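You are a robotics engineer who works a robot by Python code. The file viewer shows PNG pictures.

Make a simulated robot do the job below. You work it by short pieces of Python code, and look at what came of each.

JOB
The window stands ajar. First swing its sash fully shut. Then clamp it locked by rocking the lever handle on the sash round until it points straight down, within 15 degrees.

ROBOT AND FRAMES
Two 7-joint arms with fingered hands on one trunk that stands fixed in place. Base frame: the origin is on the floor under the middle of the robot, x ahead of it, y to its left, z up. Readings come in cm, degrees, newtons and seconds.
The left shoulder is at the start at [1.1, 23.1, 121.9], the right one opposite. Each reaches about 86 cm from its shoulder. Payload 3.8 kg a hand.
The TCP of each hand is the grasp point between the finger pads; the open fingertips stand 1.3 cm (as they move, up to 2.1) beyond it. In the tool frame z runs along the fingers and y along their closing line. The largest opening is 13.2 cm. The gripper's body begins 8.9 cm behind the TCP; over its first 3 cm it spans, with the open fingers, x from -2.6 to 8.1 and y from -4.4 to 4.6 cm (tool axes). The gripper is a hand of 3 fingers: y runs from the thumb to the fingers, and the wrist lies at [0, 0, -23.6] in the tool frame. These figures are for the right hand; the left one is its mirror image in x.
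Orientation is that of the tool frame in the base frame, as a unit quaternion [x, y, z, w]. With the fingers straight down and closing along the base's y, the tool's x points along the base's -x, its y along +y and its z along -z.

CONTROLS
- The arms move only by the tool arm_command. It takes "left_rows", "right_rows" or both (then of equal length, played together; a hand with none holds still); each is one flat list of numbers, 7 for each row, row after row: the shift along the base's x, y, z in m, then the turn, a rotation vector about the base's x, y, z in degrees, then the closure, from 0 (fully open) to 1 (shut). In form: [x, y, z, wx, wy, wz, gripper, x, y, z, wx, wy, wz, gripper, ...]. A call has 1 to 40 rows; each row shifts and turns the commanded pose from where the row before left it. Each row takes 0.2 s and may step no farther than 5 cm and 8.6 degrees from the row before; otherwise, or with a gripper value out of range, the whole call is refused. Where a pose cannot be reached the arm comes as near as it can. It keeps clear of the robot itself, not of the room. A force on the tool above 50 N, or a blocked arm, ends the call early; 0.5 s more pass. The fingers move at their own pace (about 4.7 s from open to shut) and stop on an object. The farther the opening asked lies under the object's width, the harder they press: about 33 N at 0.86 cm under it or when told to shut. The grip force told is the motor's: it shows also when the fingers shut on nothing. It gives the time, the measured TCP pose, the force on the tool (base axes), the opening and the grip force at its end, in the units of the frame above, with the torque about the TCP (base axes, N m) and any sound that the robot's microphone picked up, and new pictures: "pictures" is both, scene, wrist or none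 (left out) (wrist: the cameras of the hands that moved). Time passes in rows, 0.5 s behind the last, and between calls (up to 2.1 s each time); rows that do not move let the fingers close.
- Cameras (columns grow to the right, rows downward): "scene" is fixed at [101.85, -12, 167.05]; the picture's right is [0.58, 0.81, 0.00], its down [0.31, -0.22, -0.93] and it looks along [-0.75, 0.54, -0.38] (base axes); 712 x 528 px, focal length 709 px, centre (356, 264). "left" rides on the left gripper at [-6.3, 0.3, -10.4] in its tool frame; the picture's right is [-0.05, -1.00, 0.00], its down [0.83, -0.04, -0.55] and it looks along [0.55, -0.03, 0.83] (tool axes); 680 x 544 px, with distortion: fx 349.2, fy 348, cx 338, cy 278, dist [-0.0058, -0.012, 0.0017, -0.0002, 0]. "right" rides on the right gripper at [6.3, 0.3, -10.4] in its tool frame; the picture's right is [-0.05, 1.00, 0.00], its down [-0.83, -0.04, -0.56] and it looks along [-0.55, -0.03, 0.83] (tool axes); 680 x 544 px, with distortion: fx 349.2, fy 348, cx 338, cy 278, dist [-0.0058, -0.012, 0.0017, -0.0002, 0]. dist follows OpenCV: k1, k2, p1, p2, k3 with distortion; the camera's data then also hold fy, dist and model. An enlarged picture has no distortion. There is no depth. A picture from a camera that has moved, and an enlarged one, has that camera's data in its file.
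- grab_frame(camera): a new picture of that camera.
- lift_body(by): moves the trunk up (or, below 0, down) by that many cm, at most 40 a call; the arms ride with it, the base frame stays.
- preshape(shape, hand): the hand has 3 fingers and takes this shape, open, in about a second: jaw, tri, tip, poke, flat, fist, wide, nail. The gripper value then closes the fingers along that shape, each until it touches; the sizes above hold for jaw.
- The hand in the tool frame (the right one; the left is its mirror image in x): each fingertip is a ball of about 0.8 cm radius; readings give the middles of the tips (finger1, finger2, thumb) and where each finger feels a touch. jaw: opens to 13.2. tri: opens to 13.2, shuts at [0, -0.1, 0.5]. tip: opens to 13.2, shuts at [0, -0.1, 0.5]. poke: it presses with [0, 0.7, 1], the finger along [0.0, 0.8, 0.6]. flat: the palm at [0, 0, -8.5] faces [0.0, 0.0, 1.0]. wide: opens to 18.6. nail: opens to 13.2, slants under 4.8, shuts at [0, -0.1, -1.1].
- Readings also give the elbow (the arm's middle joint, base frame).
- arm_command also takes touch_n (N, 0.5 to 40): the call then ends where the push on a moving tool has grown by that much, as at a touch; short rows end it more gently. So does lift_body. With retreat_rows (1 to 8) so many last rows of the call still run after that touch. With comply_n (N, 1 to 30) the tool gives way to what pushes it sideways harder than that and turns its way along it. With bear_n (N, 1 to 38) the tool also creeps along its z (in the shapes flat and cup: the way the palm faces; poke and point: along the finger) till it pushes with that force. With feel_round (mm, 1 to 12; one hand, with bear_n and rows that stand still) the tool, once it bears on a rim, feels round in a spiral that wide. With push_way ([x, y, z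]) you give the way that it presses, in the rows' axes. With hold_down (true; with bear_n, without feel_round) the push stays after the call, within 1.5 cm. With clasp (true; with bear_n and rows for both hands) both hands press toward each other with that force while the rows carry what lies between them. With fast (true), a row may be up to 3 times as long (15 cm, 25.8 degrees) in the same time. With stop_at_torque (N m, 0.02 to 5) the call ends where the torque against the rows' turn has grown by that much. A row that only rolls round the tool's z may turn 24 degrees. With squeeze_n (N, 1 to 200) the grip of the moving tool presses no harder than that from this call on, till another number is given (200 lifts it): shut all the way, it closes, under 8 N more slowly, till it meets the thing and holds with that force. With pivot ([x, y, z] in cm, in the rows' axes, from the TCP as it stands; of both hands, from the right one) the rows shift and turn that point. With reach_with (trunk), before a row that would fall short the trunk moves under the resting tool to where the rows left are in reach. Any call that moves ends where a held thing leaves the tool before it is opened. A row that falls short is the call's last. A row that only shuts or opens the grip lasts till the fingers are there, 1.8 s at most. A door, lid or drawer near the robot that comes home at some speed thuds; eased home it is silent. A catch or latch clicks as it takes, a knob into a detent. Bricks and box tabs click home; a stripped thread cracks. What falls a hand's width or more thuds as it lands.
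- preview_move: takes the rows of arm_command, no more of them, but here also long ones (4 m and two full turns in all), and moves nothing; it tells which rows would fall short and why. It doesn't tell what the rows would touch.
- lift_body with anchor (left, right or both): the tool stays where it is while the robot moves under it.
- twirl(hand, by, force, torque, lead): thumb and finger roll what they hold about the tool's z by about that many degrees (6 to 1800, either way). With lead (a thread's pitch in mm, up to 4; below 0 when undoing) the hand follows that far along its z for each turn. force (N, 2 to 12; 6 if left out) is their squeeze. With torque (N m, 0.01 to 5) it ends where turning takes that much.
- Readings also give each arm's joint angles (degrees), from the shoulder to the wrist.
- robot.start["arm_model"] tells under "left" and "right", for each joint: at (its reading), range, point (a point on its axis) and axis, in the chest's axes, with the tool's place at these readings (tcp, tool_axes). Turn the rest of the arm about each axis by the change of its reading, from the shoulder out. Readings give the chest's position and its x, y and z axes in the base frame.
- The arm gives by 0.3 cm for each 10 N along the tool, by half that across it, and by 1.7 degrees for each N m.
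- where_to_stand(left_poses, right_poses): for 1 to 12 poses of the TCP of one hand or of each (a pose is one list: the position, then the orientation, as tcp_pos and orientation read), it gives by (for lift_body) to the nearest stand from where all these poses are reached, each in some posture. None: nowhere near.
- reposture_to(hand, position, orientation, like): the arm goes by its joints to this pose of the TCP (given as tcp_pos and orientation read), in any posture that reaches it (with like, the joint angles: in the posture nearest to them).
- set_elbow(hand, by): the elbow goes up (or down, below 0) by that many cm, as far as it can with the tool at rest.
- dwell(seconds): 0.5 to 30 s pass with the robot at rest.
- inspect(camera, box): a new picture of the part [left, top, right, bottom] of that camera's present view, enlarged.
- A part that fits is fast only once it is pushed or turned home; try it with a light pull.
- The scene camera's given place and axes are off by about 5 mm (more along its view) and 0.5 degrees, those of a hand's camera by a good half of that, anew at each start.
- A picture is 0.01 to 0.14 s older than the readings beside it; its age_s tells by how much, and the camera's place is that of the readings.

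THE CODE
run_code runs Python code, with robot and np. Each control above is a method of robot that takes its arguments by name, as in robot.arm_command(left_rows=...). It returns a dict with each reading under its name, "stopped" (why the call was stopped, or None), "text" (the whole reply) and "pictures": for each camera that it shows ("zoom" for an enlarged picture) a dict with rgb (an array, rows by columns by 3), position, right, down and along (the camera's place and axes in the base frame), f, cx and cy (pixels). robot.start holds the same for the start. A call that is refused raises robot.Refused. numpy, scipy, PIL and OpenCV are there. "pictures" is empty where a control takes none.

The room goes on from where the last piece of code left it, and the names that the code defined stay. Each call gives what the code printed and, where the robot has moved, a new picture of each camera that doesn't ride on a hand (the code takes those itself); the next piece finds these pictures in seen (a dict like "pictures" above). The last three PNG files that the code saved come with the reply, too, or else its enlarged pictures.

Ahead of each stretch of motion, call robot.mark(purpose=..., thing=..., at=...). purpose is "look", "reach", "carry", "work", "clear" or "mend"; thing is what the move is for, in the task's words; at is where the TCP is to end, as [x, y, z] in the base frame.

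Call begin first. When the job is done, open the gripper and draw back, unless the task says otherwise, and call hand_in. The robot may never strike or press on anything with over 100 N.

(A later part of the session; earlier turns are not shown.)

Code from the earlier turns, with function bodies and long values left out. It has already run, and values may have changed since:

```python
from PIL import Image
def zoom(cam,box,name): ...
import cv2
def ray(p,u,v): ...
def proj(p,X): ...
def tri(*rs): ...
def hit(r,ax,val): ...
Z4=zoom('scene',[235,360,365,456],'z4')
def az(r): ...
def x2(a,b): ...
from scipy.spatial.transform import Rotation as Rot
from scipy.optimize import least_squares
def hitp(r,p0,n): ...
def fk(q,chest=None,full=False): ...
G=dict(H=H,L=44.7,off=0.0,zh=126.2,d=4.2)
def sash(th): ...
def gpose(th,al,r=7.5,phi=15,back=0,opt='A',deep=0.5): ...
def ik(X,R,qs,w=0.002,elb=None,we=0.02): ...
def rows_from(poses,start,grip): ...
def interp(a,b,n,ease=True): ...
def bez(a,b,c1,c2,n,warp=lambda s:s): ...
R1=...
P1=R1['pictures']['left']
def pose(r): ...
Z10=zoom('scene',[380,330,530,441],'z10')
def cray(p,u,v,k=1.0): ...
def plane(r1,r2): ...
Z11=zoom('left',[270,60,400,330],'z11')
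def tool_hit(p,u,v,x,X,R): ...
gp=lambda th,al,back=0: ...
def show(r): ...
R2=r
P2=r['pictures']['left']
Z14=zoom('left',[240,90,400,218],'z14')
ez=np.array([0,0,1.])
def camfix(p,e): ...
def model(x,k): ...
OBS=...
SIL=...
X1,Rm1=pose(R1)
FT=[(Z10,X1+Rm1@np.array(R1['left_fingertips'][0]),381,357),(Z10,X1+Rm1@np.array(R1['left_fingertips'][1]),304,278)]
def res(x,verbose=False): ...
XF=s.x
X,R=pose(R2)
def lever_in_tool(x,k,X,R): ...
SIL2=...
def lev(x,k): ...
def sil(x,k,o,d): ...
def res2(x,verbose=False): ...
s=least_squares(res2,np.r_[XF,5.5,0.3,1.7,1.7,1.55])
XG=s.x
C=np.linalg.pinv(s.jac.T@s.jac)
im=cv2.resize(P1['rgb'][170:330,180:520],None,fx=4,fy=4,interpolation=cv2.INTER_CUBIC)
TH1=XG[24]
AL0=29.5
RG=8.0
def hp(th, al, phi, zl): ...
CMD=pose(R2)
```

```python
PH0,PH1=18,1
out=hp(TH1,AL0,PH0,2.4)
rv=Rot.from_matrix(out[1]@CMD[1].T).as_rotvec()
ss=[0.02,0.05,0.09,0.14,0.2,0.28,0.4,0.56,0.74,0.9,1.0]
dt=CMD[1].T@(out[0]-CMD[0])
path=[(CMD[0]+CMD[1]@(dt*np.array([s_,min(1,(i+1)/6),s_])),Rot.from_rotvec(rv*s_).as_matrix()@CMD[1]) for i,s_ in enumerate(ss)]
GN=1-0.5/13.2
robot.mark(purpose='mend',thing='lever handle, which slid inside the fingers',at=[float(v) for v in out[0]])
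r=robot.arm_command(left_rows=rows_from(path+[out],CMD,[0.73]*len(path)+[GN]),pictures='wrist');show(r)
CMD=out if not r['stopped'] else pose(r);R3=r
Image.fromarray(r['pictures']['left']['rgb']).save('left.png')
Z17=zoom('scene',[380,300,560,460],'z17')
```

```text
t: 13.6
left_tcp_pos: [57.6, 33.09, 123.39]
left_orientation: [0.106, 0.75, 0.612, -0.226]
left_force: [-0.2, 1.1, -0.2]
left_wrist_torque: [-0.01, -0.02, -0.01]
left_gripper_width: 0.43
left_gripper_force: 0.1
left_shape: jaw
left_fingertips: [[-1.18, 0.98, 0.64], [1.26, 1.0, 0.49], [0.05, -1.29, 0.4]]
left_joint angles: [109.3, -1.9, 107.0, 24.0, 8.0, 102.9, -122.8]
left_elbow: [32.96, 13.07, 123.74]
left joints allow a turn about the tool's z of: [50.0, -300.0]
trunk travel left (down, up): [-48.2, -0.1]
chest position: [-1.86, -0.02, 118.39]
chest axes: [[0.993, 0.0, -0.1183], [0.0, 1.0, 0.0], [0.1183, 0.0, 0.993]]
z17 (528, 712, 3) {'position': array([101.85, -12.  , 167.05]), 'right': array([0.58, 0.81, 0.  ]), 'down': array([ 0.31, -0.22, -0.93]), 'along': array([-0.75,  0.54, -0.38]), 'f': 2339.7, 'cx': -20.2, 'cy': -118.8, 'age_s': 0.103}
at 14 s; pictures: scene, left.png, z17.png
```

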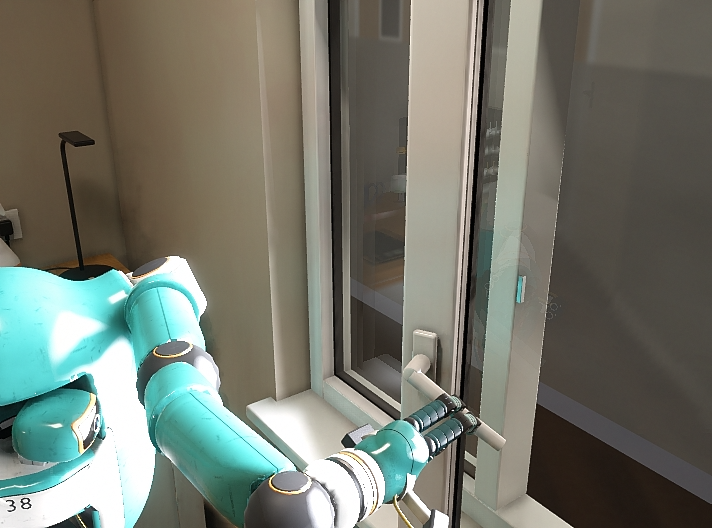

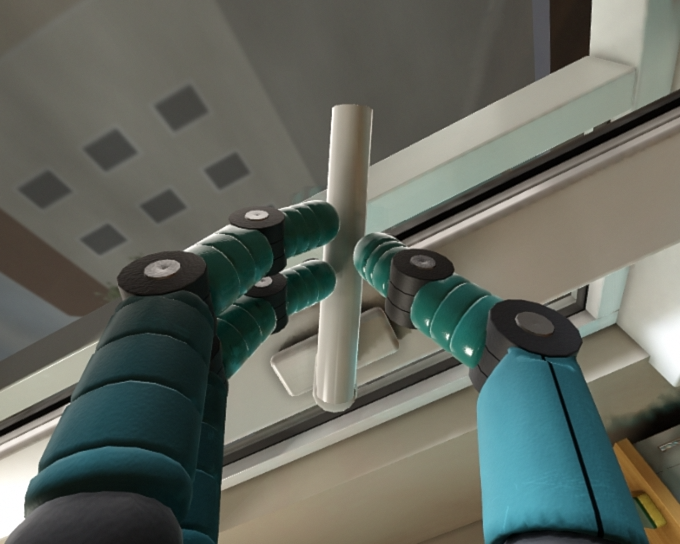

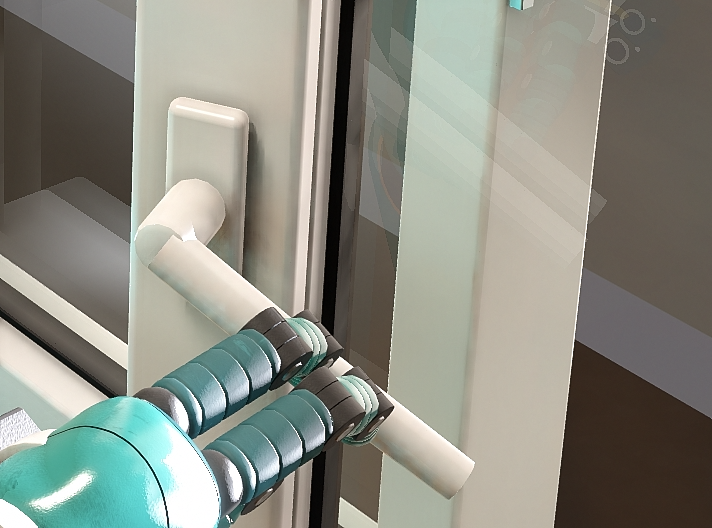

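```python
ZL=1.7
def sw(t):
    f=np.clip(t/TH1,0,1);ph=PH1+(PH0-PH1)*f
    return hp(t,AL0,ph,ZL+0.2*f)
n_=24;t_start=TH1+0.8;t_end=4.5
path=[]
for i in range(1,n_+1):
    s_=i/n_;s_=0.4*s_+0.6*(3*s_**2-2*s_**3)
    path.append(sw(t_start+(t_end-t_start)*s_))
L=rows_from(path,CMD,GN);print(np.array(L).reshape(-1,7)[[0,1,11,23]]*[100,100,100,1,1,1,1])
robot.mark(purpose='work',thing='sash: swing it fully shut by its handle',at=[float(v) for v in sw(0)[0]])
r=robot.arm_command(left_rows=L,pictures='wrist');show(r)
CMD=path[-1] if not r['stopped'] else pose(r);R4=r
Image.fromarray(r['pictures']['left']['rgb']).save('left.png')
Z18=zoom('scene',[440,230,620,390],'z18')
```

```text
[[ 0.02  0.32 -0.08 -0.   -0.    0.32  0.96]
 [-0.25  0.32 -0.    0.08  0.04 -0.46  0.96]
 [-0.37  0.78 -0.01  0.38  0.12 -0.63  0.96]
 [-0.07  0.31 -0.    0.14  0.01 -0.23  0.96]]
t: 18.8
left_tcp_pos: [51.05, 47.48, 123.0]
left_orientation: [0.172, 0.697, 0.671, -0.185]
left_force: [1.1, -0.9, 2.0]
left_wrist_torque: [0.07, 0.05, -0.01]
left_gripper_width: 0.47
left_gripper_force: 0.1
left_shape: jaw
left_fingertips: [[-1.18, 0.98, 0.64], [1.18, 1.06, 0.52], [0.05, -1.29, 0.4]]
left_touch: [-, [1.49, 0.93, 1.29], -]
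left_joint angles: [111.1, -18.6, 107.3, 85.7, 6.4, 46.4, -127.5]
left_elbow: [28.68, 4.88, 121.44]
left joints allow a turn about the tool's z of: [70.0, -340.0]
trunk travel left (down, up): [-48.2, -0.1]
chest position: [-1.87, -0.04, 118.4]
chest axes: [[0.993, 0.0, -0.1179], [0.0, 1.0, 0.0002], [0.1179, -0.0002, 0.993]]
z18 (528, 712, 3) {'position': array([101.85, -12.  , 167.05]), 'right': array([0.58, 0.81, 0.  ]), 'down': array([ 0.31, -0.22, -0.93]), 'along': array([-0.75,  0.54, -0.38]), 'f': 2339.7, 'cx': -218.2, 'cy': 112.2, 'age_s': 0.069}
at 19 s; pictures: scene, left.png, z18.png
```

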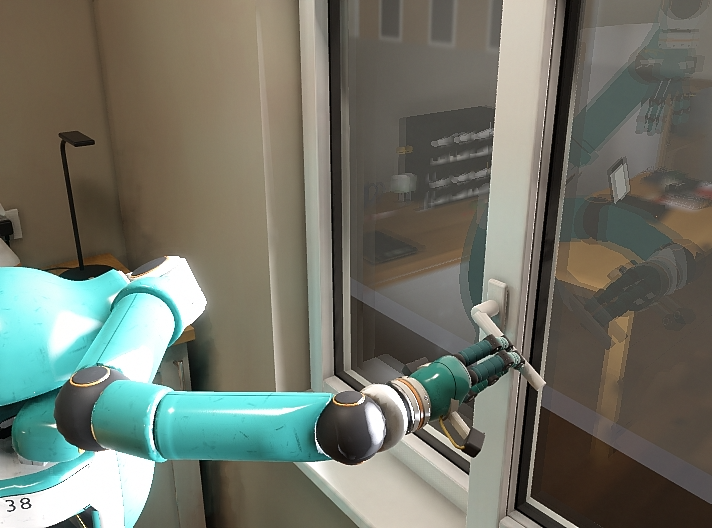

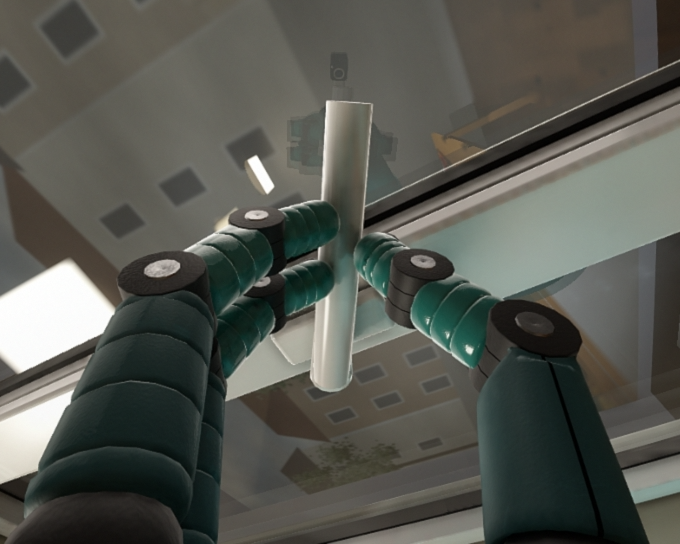

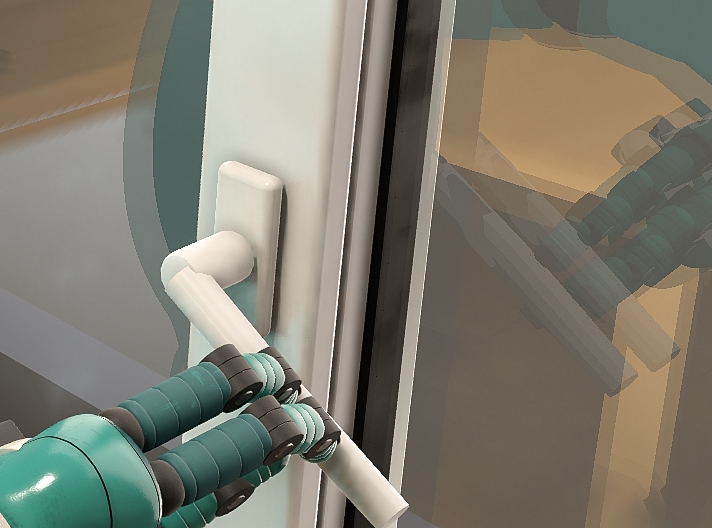

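```python
Z19=zoom('left',[270,310,400,414],'z19')
Z20=zoom('left',[290,70,410,166],'z20')
Z21=zoom('scene',[455,270,565,400],'z21')
es,eh=XG[10:16],XG[16:22]
x=XG.copy();x[22]=4.4;m=model(x,0)
print(m['N'],m['T'],proj(camfix(Z19,eh),m['N']),proj(camfix(Z20,eh),m['T']),proj(camfix(Z21,es),m['N']),proj(camfix(Z21,es),m['T']))
```

```text
z19 (545, 680, 3) {'position': array([ 56.98,  37.39, 120.69]), 'right': array([-0.44, -0.04, -0.9 ]), 'down': array([-0.73, -0.56,  0.39]), 'along': array([-0.52,  0.82,  0.22]), 'f': 1825.8, 'cx': 355.6, 'cy': -167.9, 'age_s': 0.021}
z20 (545, 680, 3) {'position': array([ 56.98,  37.39, 120.69]), 'right': array([-0.44, -0.04, -0.9 ]), 'down': array([-0.73, -0.56,  0.39]), 'along': array([-0.52,  0.82,  0.22]), 'f': 1949.3, 'cx': 272.1, 'cy': 1173.9, 'age_s': 0.021}
z21 (528, 712, 3) {'position': array([101.85, -12.  , 167.05]), 'right': array([0.58, 0.81, 0.  ]), 'down': array([ 0.31, -0.22, -0.93]), 'along': array([-0.75,  0.54, -0.38]), 'f': 2879.6, 'cx': -269.5, 'cy': -24.4, 'age_s': 0.069}
[ 43.94  49.11 126.83] [ 54.7   49.94 120.71] [328.29 374.26] [355.32 229.82] [215.11 176.79] [475.15 477.38]
at 19 s; pictures: z19.png, z20.png, z21.png
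```

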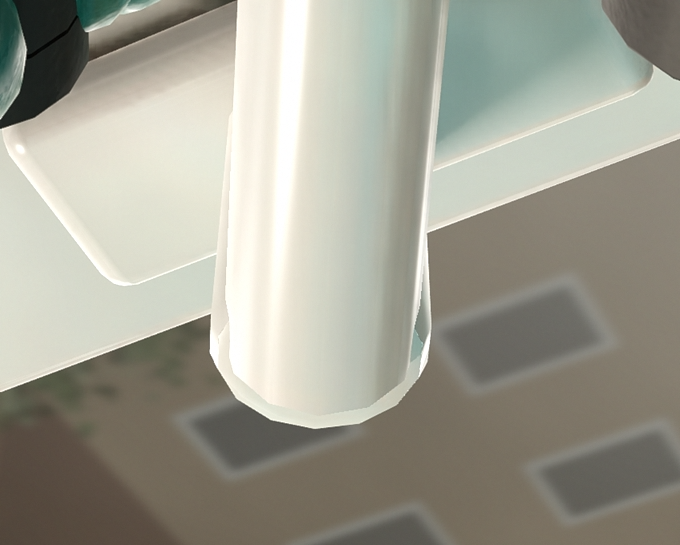

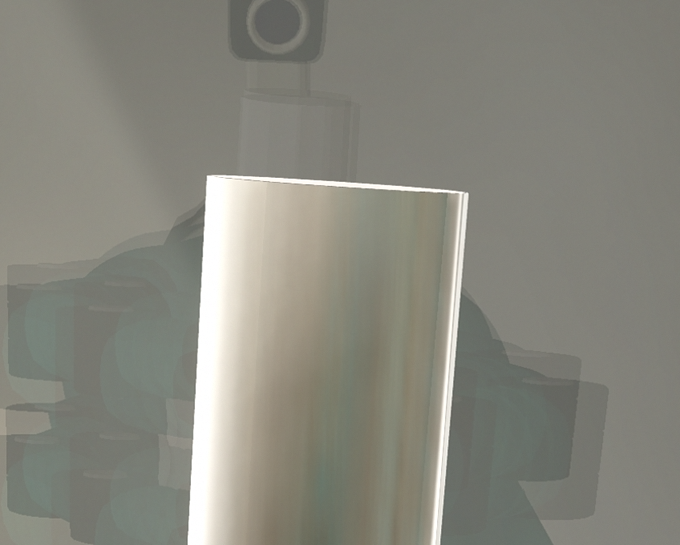

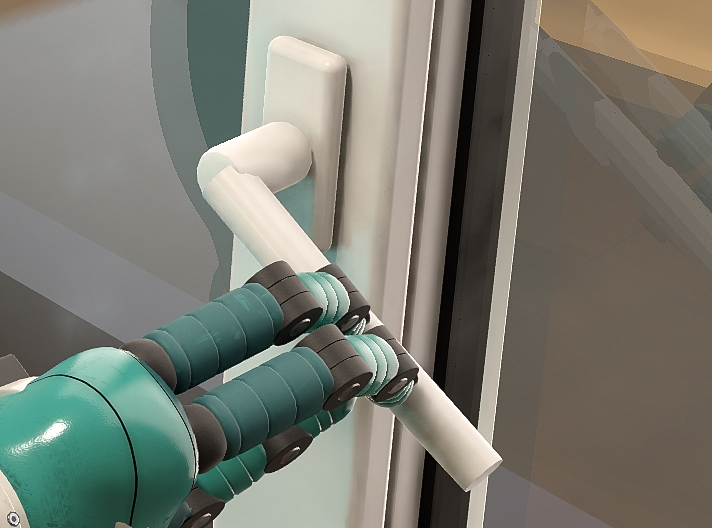

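```python
N4,e1=tri(ray(camfix(Z19,eh),321,349),ray(camfix(Z21,es),221,179));T4,e2=tri(ray(camfix(Z20,eh),337,185),ray(camfix(Z21,es),484,475))
d=T4-N4;print(N4,e1,T4,e2,np.linalg.norm(d),np.degrees(np.arctan2(d[1],d[0])),np.degrees(np.arcsin(-d[2]/np.linalg.norm(d))))
X,R=pose(R4);print('in tool',R.T@(N4-X),R.T@(T4-X),'cmd-meas',CMD[0]-X, CMD[1].T@(N4-CMD[0]),CMD[1].T@(T4-CMD[0]))
N4n,_=tri(ray(Z19,321,349),ray(camfix(Z21,es),221,179));T4n,_=tri(ray(Z20,337,185),ray(camfix(Z21,es),484,475));print(N4n,T4n,R.T@(N4n-X),R.T@(T4n-X))
```

```text
[ 44.14  49.23 126.8 ] [0.03, 0.03] [ 54.88  50.19 120.74] [0.05, 0.05] 12.371722190611042 5.097049229495933 29.30911441114177
in tool [7.87 0.01 1.81] [-4.47  0.01  2.67] cmd-meas [-0.03  0.22  0.08] [ 7.81 -0.08  1.56] [-4.52 -0.04  2.48]
[ 44.19  49.17 126.83] [ 54.97  50.16 120.72] [7.84 0.06 1.76] [-4.55  0.03  2.64]
at 19 s; pictures: none, as the robot has not moved
```

```python
G.update(H=np.array([XG[0]+0.2,XG[1],0]),L=XG[2],zh=126.82)
def hp(th,al,phi,zl,yo=0.15):
    X,R=gpose(th,al,r=RG,phi=phi,deep=-zl);return X+R[:,1]*yo,R
RG=7.9
ts=list(np.arange(4.1,-3.01,-0.4))
path=[sw(t) for t in ts]
L=rows_from(path,CMD,GN);print(np.array(L).reshape(-1,7)[[0,1,11]]*[100,100,100,1,1,1,1])
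robot.mark(purpose='work',thing='sash: swing it fully shut by its handle',at=[float(v) for v in sw(0)[0]])
r=robot.arm_command(left_rows=L,touch_n=8,pictures='wrist');show(r)
CMD=path[-1] if not r['stopped'] else pose(r);R5=r
Image.fromarray(r['pictures']['left']['rgb']).save('left.png')
Z22=zoom('scene',[460,250,580,390],'z22')
```

```text
[[ 0.06  0.25  0.04  0.12  0.01 -0.19  0.96]
 [-0.05  0.26 -0.    0.12  0.01 -0.19  0.96]
 [-0.04  0.26 -0.    0.03 -0.   -0.35  0.96]]
t: 21.2
left_tcp_pos: [51.07, 49.33, 123.11]
left_orientation: [0.182, 0.687, 0.68, -0.179]
left_force: [0.8, -3.4, 0.0]
left_wrist_torque: [0.02, 0.02, 0.02]
left_gripper_width: 0.47
left_gripper_force: 0.1
left_shape: jaw
left_fingertips: [[-1.19, 0.97, 0.57], [1.13, 1.01, 0.5], [-0.06, -1.19, 0.51]]
left_touch: [-, [1.2, 0.61, 0.89], [-0.03, -0.75, 0.96]]
left_joint angles: [110.1, -18.0, 106.7, 88.1, 6.0, 41.3, -127.3]
left_elbow: [29.41, 5.52, 121.06]
left joints allow a turn about the tool's z of: [80.0, -340.0]
trunk travel left (down, up): [-48.2, -0.1]
chest position: [-1.89, -0.22, 118.4]
chest axes: [[0.993, 0.0001, -0.1183], [0.0, 1.0, 0.0008], [0.1183, -0.0008, 0.993]]
stopped in row 10 (left hand): the force on the tool changed by as much as was asked; the commanded pose now lies on the row's line, as far along as the tool got
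z22 (528, 712, 3) {'position': array([101.85, -12.  , 167.05]), 'right': array([0.58, 0.81, 0.  ]), 'down': array([ 0.31, -0.22, -0.93]), 'along': array([-0.75,  0.54, -0.38]), 'f': 2673.9, 'cx': -262.5, 'cy': 52.8, 'age_s': 0.09}
at 21 s; pictures: scene, left.png, z22.png
```

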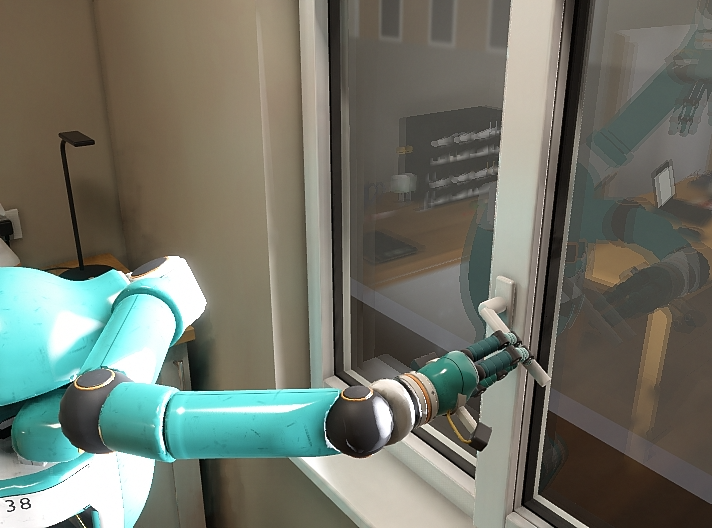

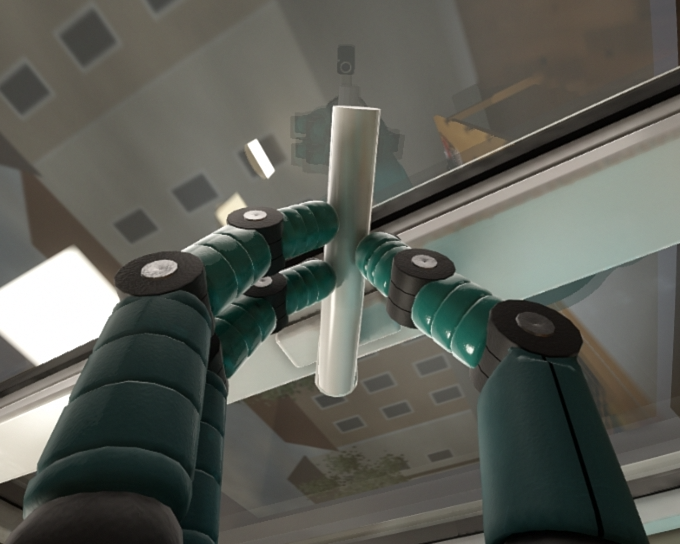

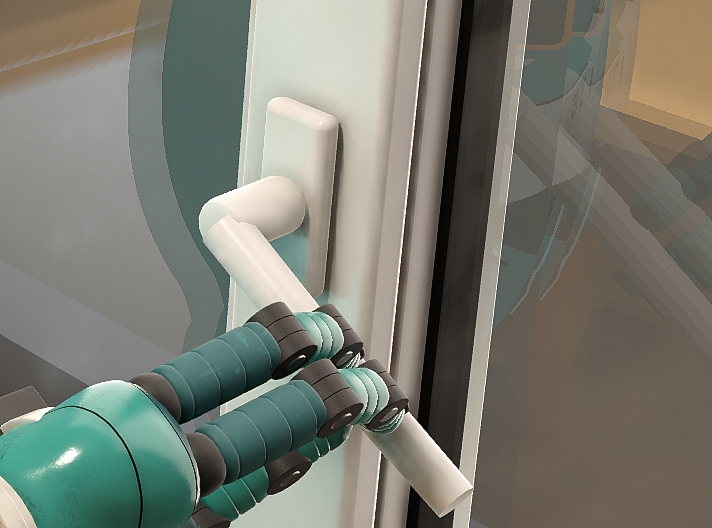

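```python
P5=R5['pictures']['left']
Z23=zoom('left',[295,35,415,131],'z23')
Z24=zoom('left',[270,315,400,419],'z24')
Z25=zoom('scene',[430,420,570,528],'z25')
for p,u_,v_ in ((Z20,277,20),(P5,345,67),(Z14,512,237)):
    for e in (np.zeros(6),eh):
        o,d=ray(camfix(p,e),u_,v_);print(np.degrees(np.arctan2(-d[0],d[1])),np.degrees(np.arcsin(d[2])))
# wall direction from horizontal edges
def hdir(p,a,b):
    n=np.cross(ray(p,*a)[1],ray(p,*b)[1]);d=np.cross(n,ez);return np.degrees(np.arctan(d[1]/d[0]))
for e in (np.zeros(6),es):
    print('sill',hdir(camfix(Z4,e),(70,318),(281,527)),'rail',hdir(camfix(Z4,e),(416,158),(711,398)),'gasket',hdir(camfix(Z4,e),(543,86),(711,211)))
print('left cam sill',hdir(P0left,(268,2),(282,290)),'floor',hdir(P0left,(295,2),(299,255)),'right cam floor',hdir(P0right,(471,2),(429,353)))
```

```text
z23 (545, 680, 3) {'position': array([ 56.68,  38.76, 120.57]), 'right': array([-0.44, -0.01, -0.9 ]), 'down': array([-0.75, -0.55,  0.38]), 'along': array([-0.49,  0.84,  0.24]), 'f': 1933.8, 'cx': 244.6, 'cy': 1365.0, 'age_s': 0.041}
z24 (545, 680, 3) {'position': array([ 56.68,  38.76, 120.57]), 'right': array([-0.44, -0.01, -0.9 ]), 'down': array([-0.75, -0.55,  0.38]), 'along': array([-0.49,  0.84,  0.24]), 'f': 1824.3, 'cx': 355.5, 'cy': -193.7, 'age_s': 0.041}
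z25 (528, 712, 3) {'position': array([101.85, -12.  , 167.05]), 'right': array([0.58, 0.81, 0.  ]), 'down': array([ 0.31, -0.22, -0.93]), 'along': array([-0.75,  0.54, -0.38]), 'f': 3466.2, 'cx': -348.0, 'cy': -762.7, 'age_s': 0.09}
4.476900337156658 -0.48395740233165974
4.3287432980999885 -0.242407386298561
2.3116610454220856 -0.44676860610587754
2.1589993117345183 -0.20417825947363533
27.69067985418985 -0.6414274994157824
27.546479121326794 -0.4433039594593571
sill 0.2685924473002739 rail 0.1859461248536157 gasket 0.5145260850484835
sill -0.005353140585433258 rail -0.13971982147489623 gasket 0.16371618435883625
left cam sill 0.10519201538165635 floor 0.15620096013490134 right cam floor 0.33060794522705206
at 21 s; pictures: z23.png, z24.png, z25.png
```

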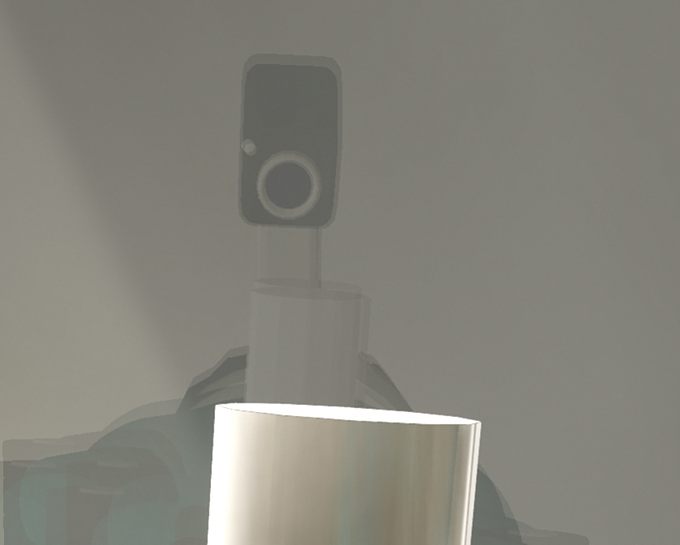

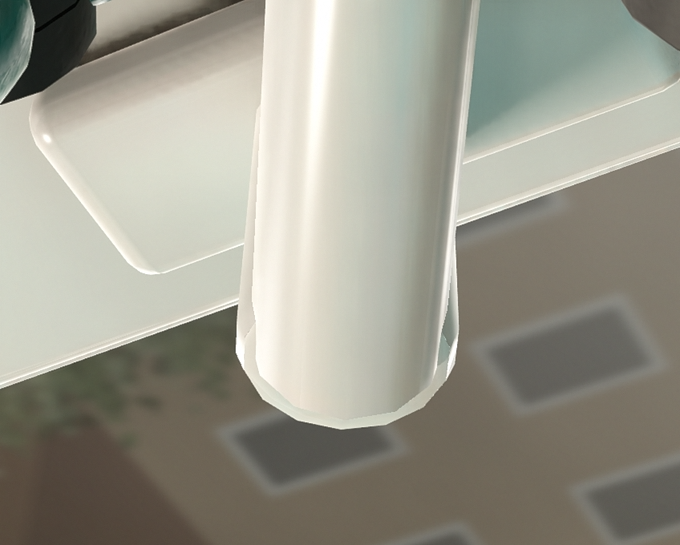

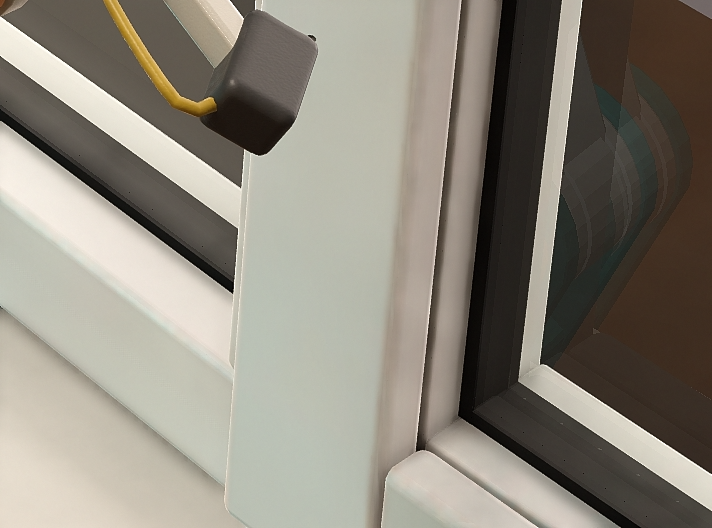

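```python
X,R=pose(R5)
# commanded pose: on the row's line, as far as the tool got
tt=min(np.arange(-1,4,0.02),key=lambda t:np.linalg.norm(sw(t)[0]-X));CMD=sw(tt);print(tt,CMD[0]-X,np.degrees(Rot.from_matrix(CMD[1]@R.T).as_rotvec()))
path=[sw(tt-0.3*i) for i in range(1,5)];TC=tt-1.2
r=robot.arm_command(left_rows=rows_from(path,CMD,GN),pictures='wrist');show(r)
CMD=path[-1] if not r['stopped'] else pose(r);R6=r
Image.fromarray(r['pictures']['left']['rgb']).save('left.png')
Z26=zoom('left',[295,35,415,131],'z26')
Z27=zoom('scene',[430,420,570,528],'z27')
TPL=cv2.cvtColor(Z23['rgb'][145:228,248:330],cv2.COLOR_RGB2GRAY)
def sash_angle(Z):
    m=cv2.matchTemplate(cv2.cvtColor(Z['rgb'],cv2.COLOR_RGB2GRAY),TPL,cv2.TM_CCOEFF_NORMED);_,sc,_,loc=cv2.minMaxLoc(m)
    u_,v_=loc[0]+289-248,loc[1]+185-145;o,d=ray(camfix(Z,eh),u_,v_);return round(sc,2),(u_,v_),np.degrees(np.arctan2(-d[0],d[1])),np.degrees(np.arcsin(d[2]))
print(sash_angle(Z23),sash_angle(Z26))
```

```text
2.0200000000000027 [-0.26 -0.05 -0.02] [-0.48 -0.1   0.18]
t: 22.5
left_tcp_pos: [50.99, 49.42, 123.18]
left_orientation: [0.188, 0.683, 0.684, -0.173]
left_force: [0.5, -13.0, -0.5]
left_wrist_torque: [0.05, 0.03, -0.01]
left_gripper_width: 0.54
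left_gripper_force: 0.0
left_shape: jaw
left_fingertips: [[-1.22, 1.3, 0.59], [1.16, 1.18, 0.6], [0.02, -1.24, 0.34]]
left_touch: [[-1.08, 0.6, 0.98], [1.14, 0.67, 0.9], [0.06, -0.69, 0.79]]
left_joint angles: [110.0, -18.3, 106.7, 89.4, 6.0, 39.3, -127.3]
left_elbow: [29.32, 5.18, 120.92]
left joints allow a turn about the tool's z of: [80.0, -340.0]
trunk travel left (down, up): [-48.2, -0.1]
chest position: [-1.84, -0.12, 118.36]
chest axes: [[0.993, 0.0002, -0.1182], [0.0, 1.0, 0.0015], [0.1182, -0.0015, 0.993]]
z26 (545, 680, 3) {'position': array([ 56.29,  38.96, 120.44]), 'right': array([-0.45,  0.  , -0.89]), 'down': array([-0.75, -0.54,  0.38]), 'along': array([-0.48,  0.84,  0.24]), 'f': 1933.8, 'cx': 244.6, 'cy': 1365.0, 'age_s': 0.045}
z27 (528, 712, 3) {'position': array([101.85, -12.  , 167.05]), 'right': array([0.58, 0.81, 0.  ]), 'down': array([ 0.31, -0.22, -0.93]), 'along': array([-0.75,  0.54, -0.38]), 'f': 3466.2, 'cx': -348.0, 'cy': -762.7, 'age_s': 0.06}
(1.0, (289, 185), np.float64(2.2317429304659187), np.float64(-0.3167772007050096)) (0.99, (316, 219), np.float64(2.2684766947383594), np.float64(-0.2829510817376937))
at 23 s; pictures: scene, left.png, z26.png, z27.png
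```

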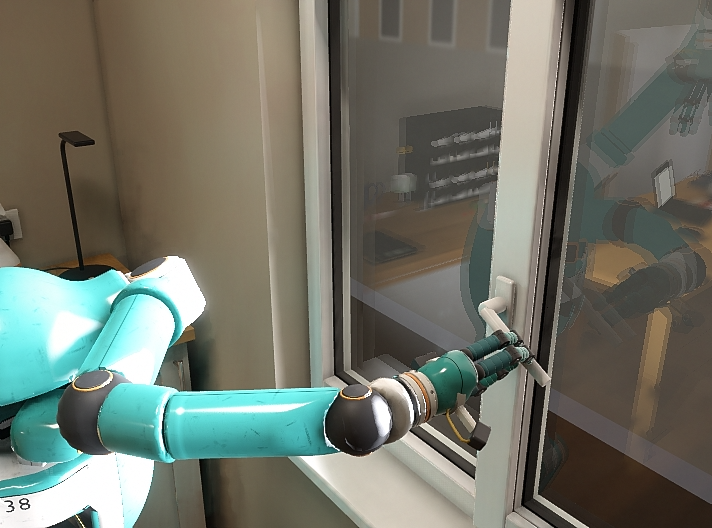

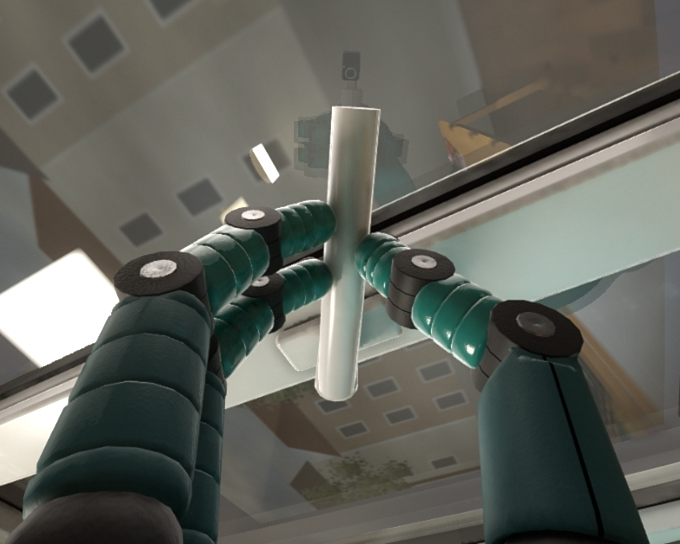

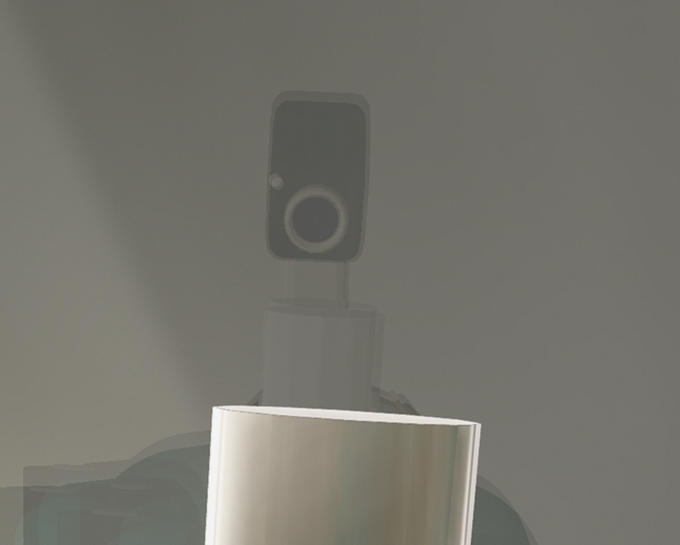

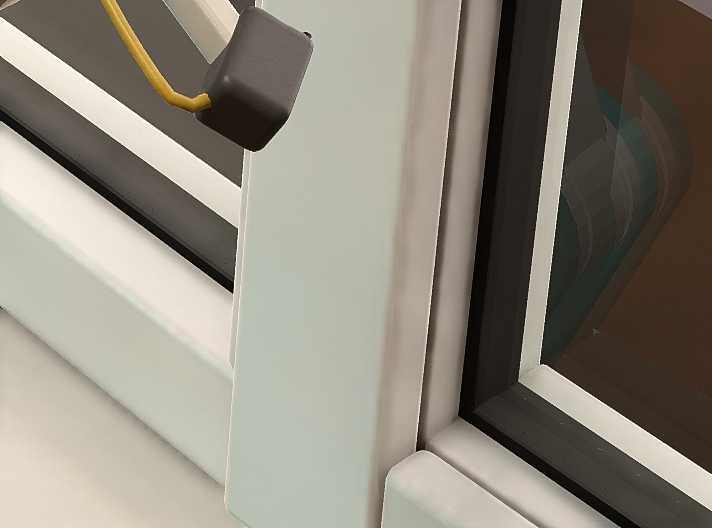

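```python
TB=2.2
X,R=pose(R6)
# handle axis at the blocked sash, and its direction
def axis(th):
    u,n=sash(th);return G['H']-G['L']*u+XG[3]*n+ez*G['zh'],-n
def turn(p,th,da):
    c,a=axis(th);Q=Rot.from_rotvec(a*np.radians(da)).as_matrix();return c+Q@(p[0]-c),Q@p[1]
print(axis(TB),tri(ray(camfix(Z24,eh),348,347),ray(camfix(Z22,es),219,224)))
GN2=1-0.9/13.2
c,a=axis(TB)
path=[]
for i,da in enumerate([0,-0.7,-2,-3.5,-5,-6.5,-8,-9.5]):
    p=turn(CMD,TB,da);path.append((p[0]-a*0.1,p[1]))
robot.mark(purpose='work',thing='lever handle: raise it toward level so that the sash can shut fully',at=[float(v) for v in turn(CMD,TB,-27)[0]])
r=robot.arm_command(left_rows=rows_from(path,CMD,GN2),touch_n=20,pictures='wrist');show(r)
CMD=path[-1] if not r['stopped'] else pose(r);R7=r
Image.fromarray(r['pictures']['left']['rgb']).save('left.png')
Z28=zoom('left',[295,35,415,131],'z28');print(sash_angle(Z28))
Z29=zoom('scene',[460,250,580,390],'z29')
```

```text
(array([ 43.88,  50.77, 126.82]), array([-0.04,  1.  , -0.  ])) (array([ 43.78,  50.87, 126.87]), [0.05, 0.05])
t: 25.9
left_tcp_pos: [50.86, 49.7, 123.81]
left_orientation: [0.129, 0.698, 0.694, -0.118]
left_force: [-6.0, -11.4, -11.0]
left_wrist_torque: [-0.19, 0.09, 0.09]
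left_gripper_width: 1.3
left_gripper_force: 4.8
left_shape: jaw
left_fingertips: [[-1.23, 0.91, 0.4], [1.19, 1.23, 0.42], [-0.01, -1.85, 0.53]]
left_touch: [-, [1.28, 0.6, 0.74], [-0.09, -1.14, 0.74]]
left_joint angles: [109.2, -18.0, 104.4, 89.0, 9.0, 39.8, -120.8]
left_elbow: [29.24, 5.35, 120.51]
left joints allow a turn about the tool's z of: [90.0, -330.0]
trunk travel left (down, up): [-48.2, -0.1]
chest position: [-1.93, -0.12, 118.25]
chest axes: [[0.9928, 0.0001, -0.1199], [0.0, 1.0, 0.0009], [0.1199, -0.0008, 0.9928]]
z28 (545, 680, 3) {'position': array([ 56.75,  39.19, 122.04]), 'right': array([-0.3 , -0.  , -0.95]), 'down': array([-0.8 , -0.54,  0.25]), 'along': array([-0.52,  0.84,  0.16]), 'f': 1933.8, 'cx': 244.6, 'cy': 1365.0, 'age_s': 0.042}
(0.97, (285, 215), np.float64(2.2023792124295687), np.float64(-0.27328260259690196))
z29 (528, 712, 3) {'position': array([101.85, -12.  , 167.05]), 'right': array([0.58, 0.81, 0.  ]), 'down': array([ 0.31, -0.22, -0.93]), 'along': array([-0.75,  0.54, -0.38]), 'f': 2673.9, 'cx': -262.5, 'cy': 52.8, 'age_s': 0.057}
at 26 s; pictures: scene, left.png, z28.png, z29.png
```

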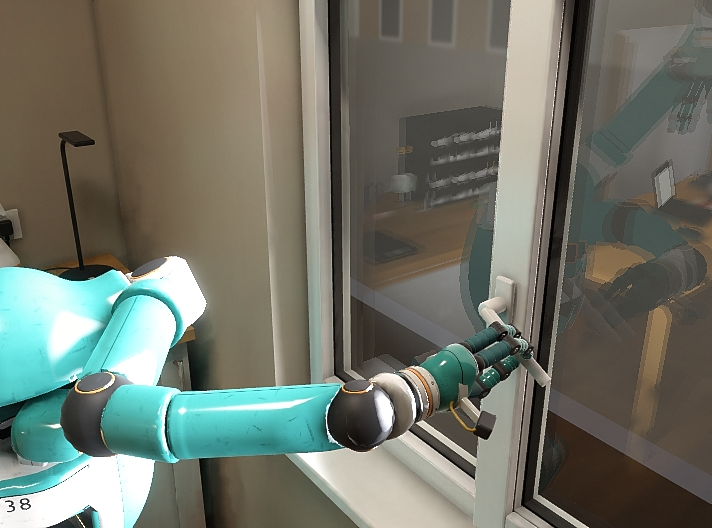

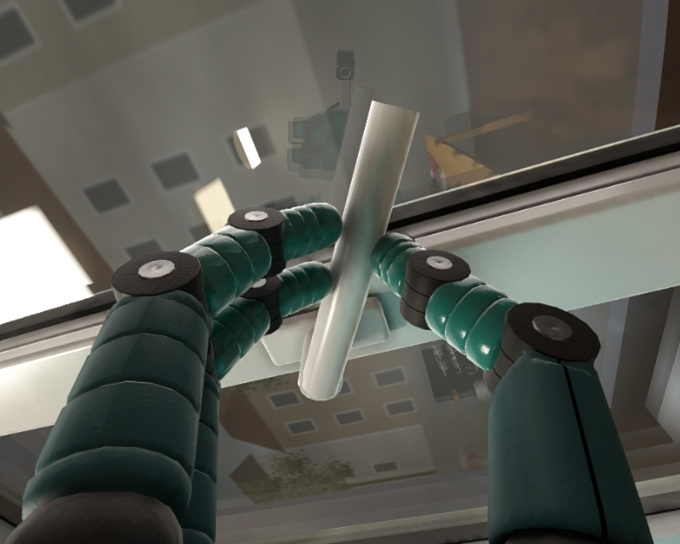

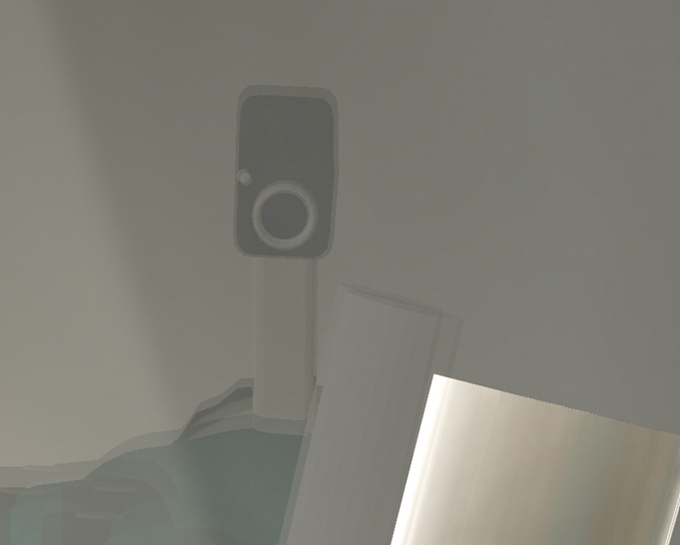

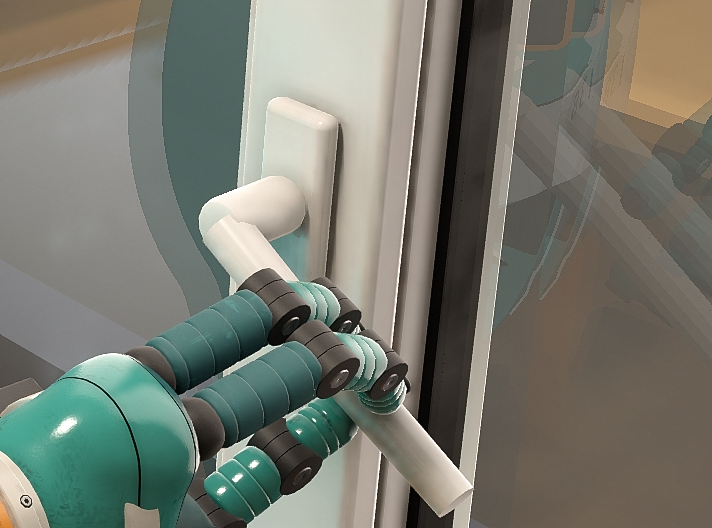

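```python
c,a=axis(TB)
path=[]
for i in range(1,7):
    p=turn(CMD,TB,-1.35*i);path.append((p[0]-a*0.35*min(1,i/3),CMD[1]))
r=robot.arm_command(left_rows=rows_from(path,CMD,GN2),touch_n=14,pictures='wrist');show(r)
CMD=path[-1] if not r['stopped'] else pose(r);R8=r
Image.fromarray(r['pictures']['left']['rgb']).save('left.png')
Z30=zoom('left',[295,35,415,131],'z30');print(sash_angle(Z30))
Z31=zoom('scene',[460,250,580,390],'z31')
```

```text
t: 27.3
left_tcp_pos: [50.99, 49.46, 123.71]
left_orientation: [0.128, 0.702, 0.689, -0.123]
left_force: [-2.9, -3.3, -0.1]
left_wrist_torque: [-0.07, 0.05, 0.03]
left_gripper_width: 1.19
left_gripper_force: 5.0
left_shape: jaw
left_fingertips: [[-1.23, 0.91, 0.4], [1.21, 1.1, 0.41], [-0.01, -1.85, 0.53]]
left_touch: [-, [1.28, 0.51, 0.83], [-0.09, -1.22, 0.84]]
left_joint angles: [109.8, -17.8, 104.8, 88.2, 9.1, 41.1, -121.4]
left_elbow: [29.16, 5.5, 120.71]
left joints allow a turn about the tool's z of: [90.0, -330.0]
trunk travel left (down, up): [-48.2, 0.0]
chest position: [-1.83, -0.02, 118.41]
chest axes: [[0.9929, 0.0, -0.1191], [0.0, 1.0, 0.0003], [0.1191, -0.0003, 0.9929]]
stopped in row 4 (left hand): the held thing left the tool; the commanded pose is now the measured one
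z30 (545, 680, 3) {'position': array([ 56.96,  39.18, 122.13]), 'right': array([-0.3 , -0.02, -0.95]), 'down': array([-0.8 , -0.55,  0.26]), 'along': array([-0.53,  0.84,  0.15]), 'f': 1933.8, 'cx': 244.6, 'cy': 1365.0, 'age_s': 0.043}
(0.97, (252, 200), np.float64(2.1935754378786), np.float64(-0.3471409743333477))
z31 (528, 712, 3) {'position': array([101.85, -12.  , 167.05]), 'right': array([0.58, 0.81, 0.  ]), 'down': array([ 0.31, -0.22, -0.93]), 'along': array([-0.75,  0.54, -0.38]), 'f': 2673.9, 'cx': -262.5, 'cy': 52.8, 'age_s': 0.091}
at 27 s; pictures: scene, left.png, z30.png, z31.png
```

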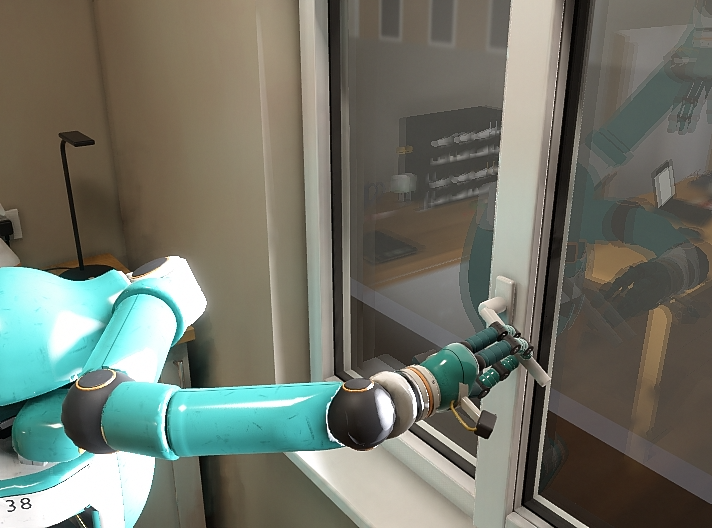

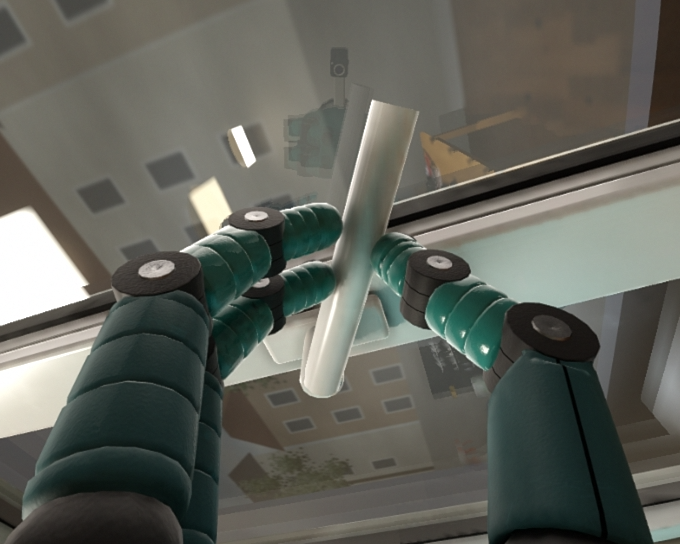

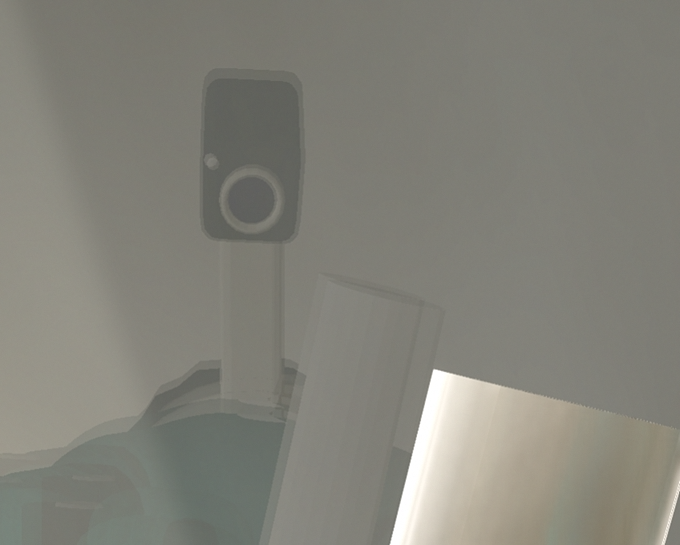

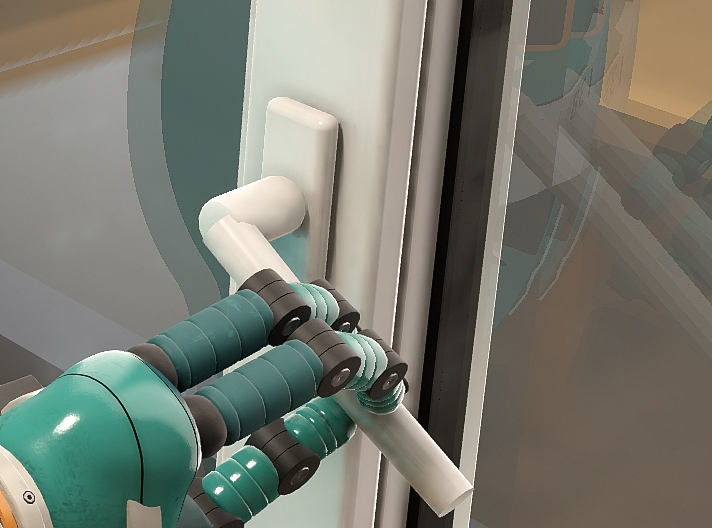

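```python
RG=9.4
G.update(H=np.array([XG[0]+0.12,XG[1]-0.12,0]),d=XG[3]+0.11,zh=126.85)
AL1=29.3;ZL=0.68;PH=-1.5
g1=hp(TB,AL1,PH,ZL,yo=0.08);CMD=pose(R8)
print(g1[0],CMD[1].T@(g1[0]-CMD[0]))
# check against the touch readings
for r_ in (R5,R6,R7,R8):
    X,R=pose(r_);Lp=hp(TB,AL1,PH,0,yo=0);o=R.T@(Lp[0]-X);l=R.T@Lp[1][:,0];print(o-l*o[0]/l[0],r_['left_touch'])
full=[g1]+[hp(TB,a_,PH,ZL) for a_ in (15,0,-4)]+[hp(0,a_,PH,ZL) for a_ in (0,15,30,45,60,75,90,98)]
print(robot.preview_move(left_rows=rows_from(full,CMD,0.9))['text'])
```

```text
[ 52.07  50.18 122.31] [-1.5  -0.92  0.75]
[ 0.   -0.29  1.46] [None, [1.2, 0.61, 0.89], [-0.03, -0.75, 0.96]]
[ 0.   -0.33  1.36] [[-1.08, 0.6, 0.98], [1.14, 0.67, 0.9], [0.06, -0.69, 0.79]]
[ 0.   -0.82  1.06] [None, [1.28, 0.6, 0.74], [-0.09, -1.14, 0.74]]
[ 0.   -0.77  1.32] [None, [1.28, 0.51, 0.83], [-0.09, -1.22, 0.84]]
every row is in reach
left fingertips at the last pose, as now bent (base frame): [[43.2, 52.1, 116.8], [43.7, 52.0, 119.1], [40.7, 52.2, 118.3]]
at 27 s; pictures: scene
```

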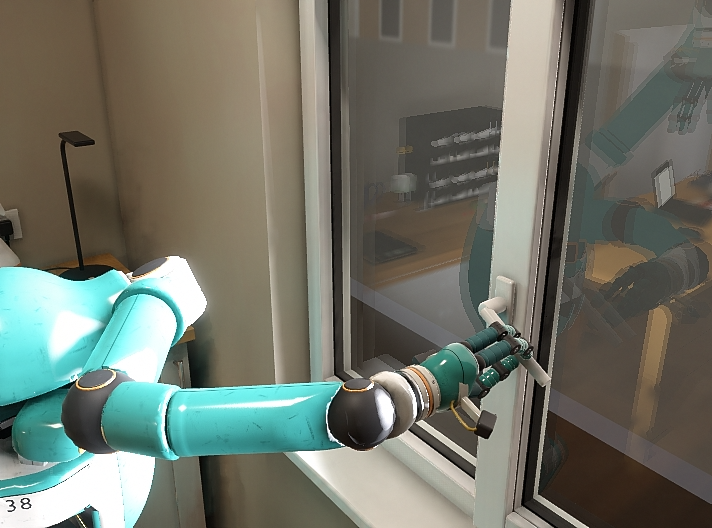

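```python
G['H']=G['H']+(0.10,0,0);G['zh']+=0.22
YO=0.12
g1=hp(TB,AL1,PH,ZL,yo=YO)
mid=[]
rv=Rot.from_matrix(g1[1]@CMD[1].T).as_rotvec()
for s_ in (0.03,0.15,0.4,0.7,0.92,1.0):
    mid.append((CMD[0]+(g1[0]-CMD[0])*s_,Rot.from_rotvec(rv*s_).as_matrix()@CMD[1]))
w2g=lambda w:1-w/13.2
GG=w2g(0.55)
robot.mark(purpose='mend',thing='lever handle: take a firm grip',at=[float(v) for v in g1[0]])
r=robot.arm_command(left_rows=rows_from(mid+[g1]*4,CMD,[w2g(2.6)]*6+[w2g(1.9),w2g(1.35),w2g(0.95),GG]),squeeze_n=25,pictures='wrist');show(r)
CMD=g1 if not r['stopped'] else pose(r);R9=r
Image.fromarray(r['pictures']['left']['rgb']).save('left.png')
Z32=zoom('left',[295,35,415,131],'z32');print(sash_angle(Z32))
Z33=zoom('scene',[460,250,580,390],'z33')
```

```text
t: 31.0
left_tcp_pos: [52.15, 50.25, 122.69]
left_orientation: [0.158, 0.683, 0.685, -0.198]
left_force: [-3.2, -0.2, -0.3]
left_mean force: [-2.66, 0.16, 0.02]
left_wrist_torque: [-0.03, -0.01, 0.02]
left_gripper_width: 1.86
left_gripper_force: 25.0
left_shape: jaw
left_fingertips: [[-1.22, 1.07, 0.33], [1.14, 1.1, 0.27], [0.07, -1.71, 0.24]]
left_touch: [[-1.09, 0.55, 0.38], [1.16, 0.59, 0.36], [0.01, -1.08, 0.39]]
left_joint angles: [106.6, -14.2, 104.4, 80.3, 5.0, 47.8, -124.7]
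left_elbow: [30.75, 7.28, 119.84]
left joints allow a turn about the tool's z of: [80.0, -330.0]
trunk travel left (down, up): [-48.2, 0.0]
chest position: [-1.89, -0.05, 118.4]
chest axes: [[0.9928, 0.0, -0.1198], [0.0, 1.0, -0.0003], [0.1198, 0.0003, 0.9928]]
z32 (545, 680, 3) {'position': array([ 58.49,  40.32, 119.81]), 'right': array([-0.44, -0.01, -0.9 ]), 'down': array([-0.71, -0.6 ,  0.36]), 'along': array([-0.54,  0.8 ,  0.26]), 'f': 1933.8, 'cx': 244.6, 'cy': 1365.0, 'age_s': 0.041}
(0.27, (462, 443), np.float64(12.977192332153383), np.float64(-0.5072824364180853))
z33 (528, 712, 3) {'position': array([101.85, -12.  , 167.05]), 'right': array([0.58, 0.81, 0.  ]), 'down': array([ 0.31, -0.22, -0.93]), 'along': array([-0.75,  0.54, -0.38]), 'f': 2673.9, 'cx': -262.5, 'cy': 52.8, 'age_s': 0.089}
at 31 s; pictures: scene, left.png, z32.png, z33.png
```

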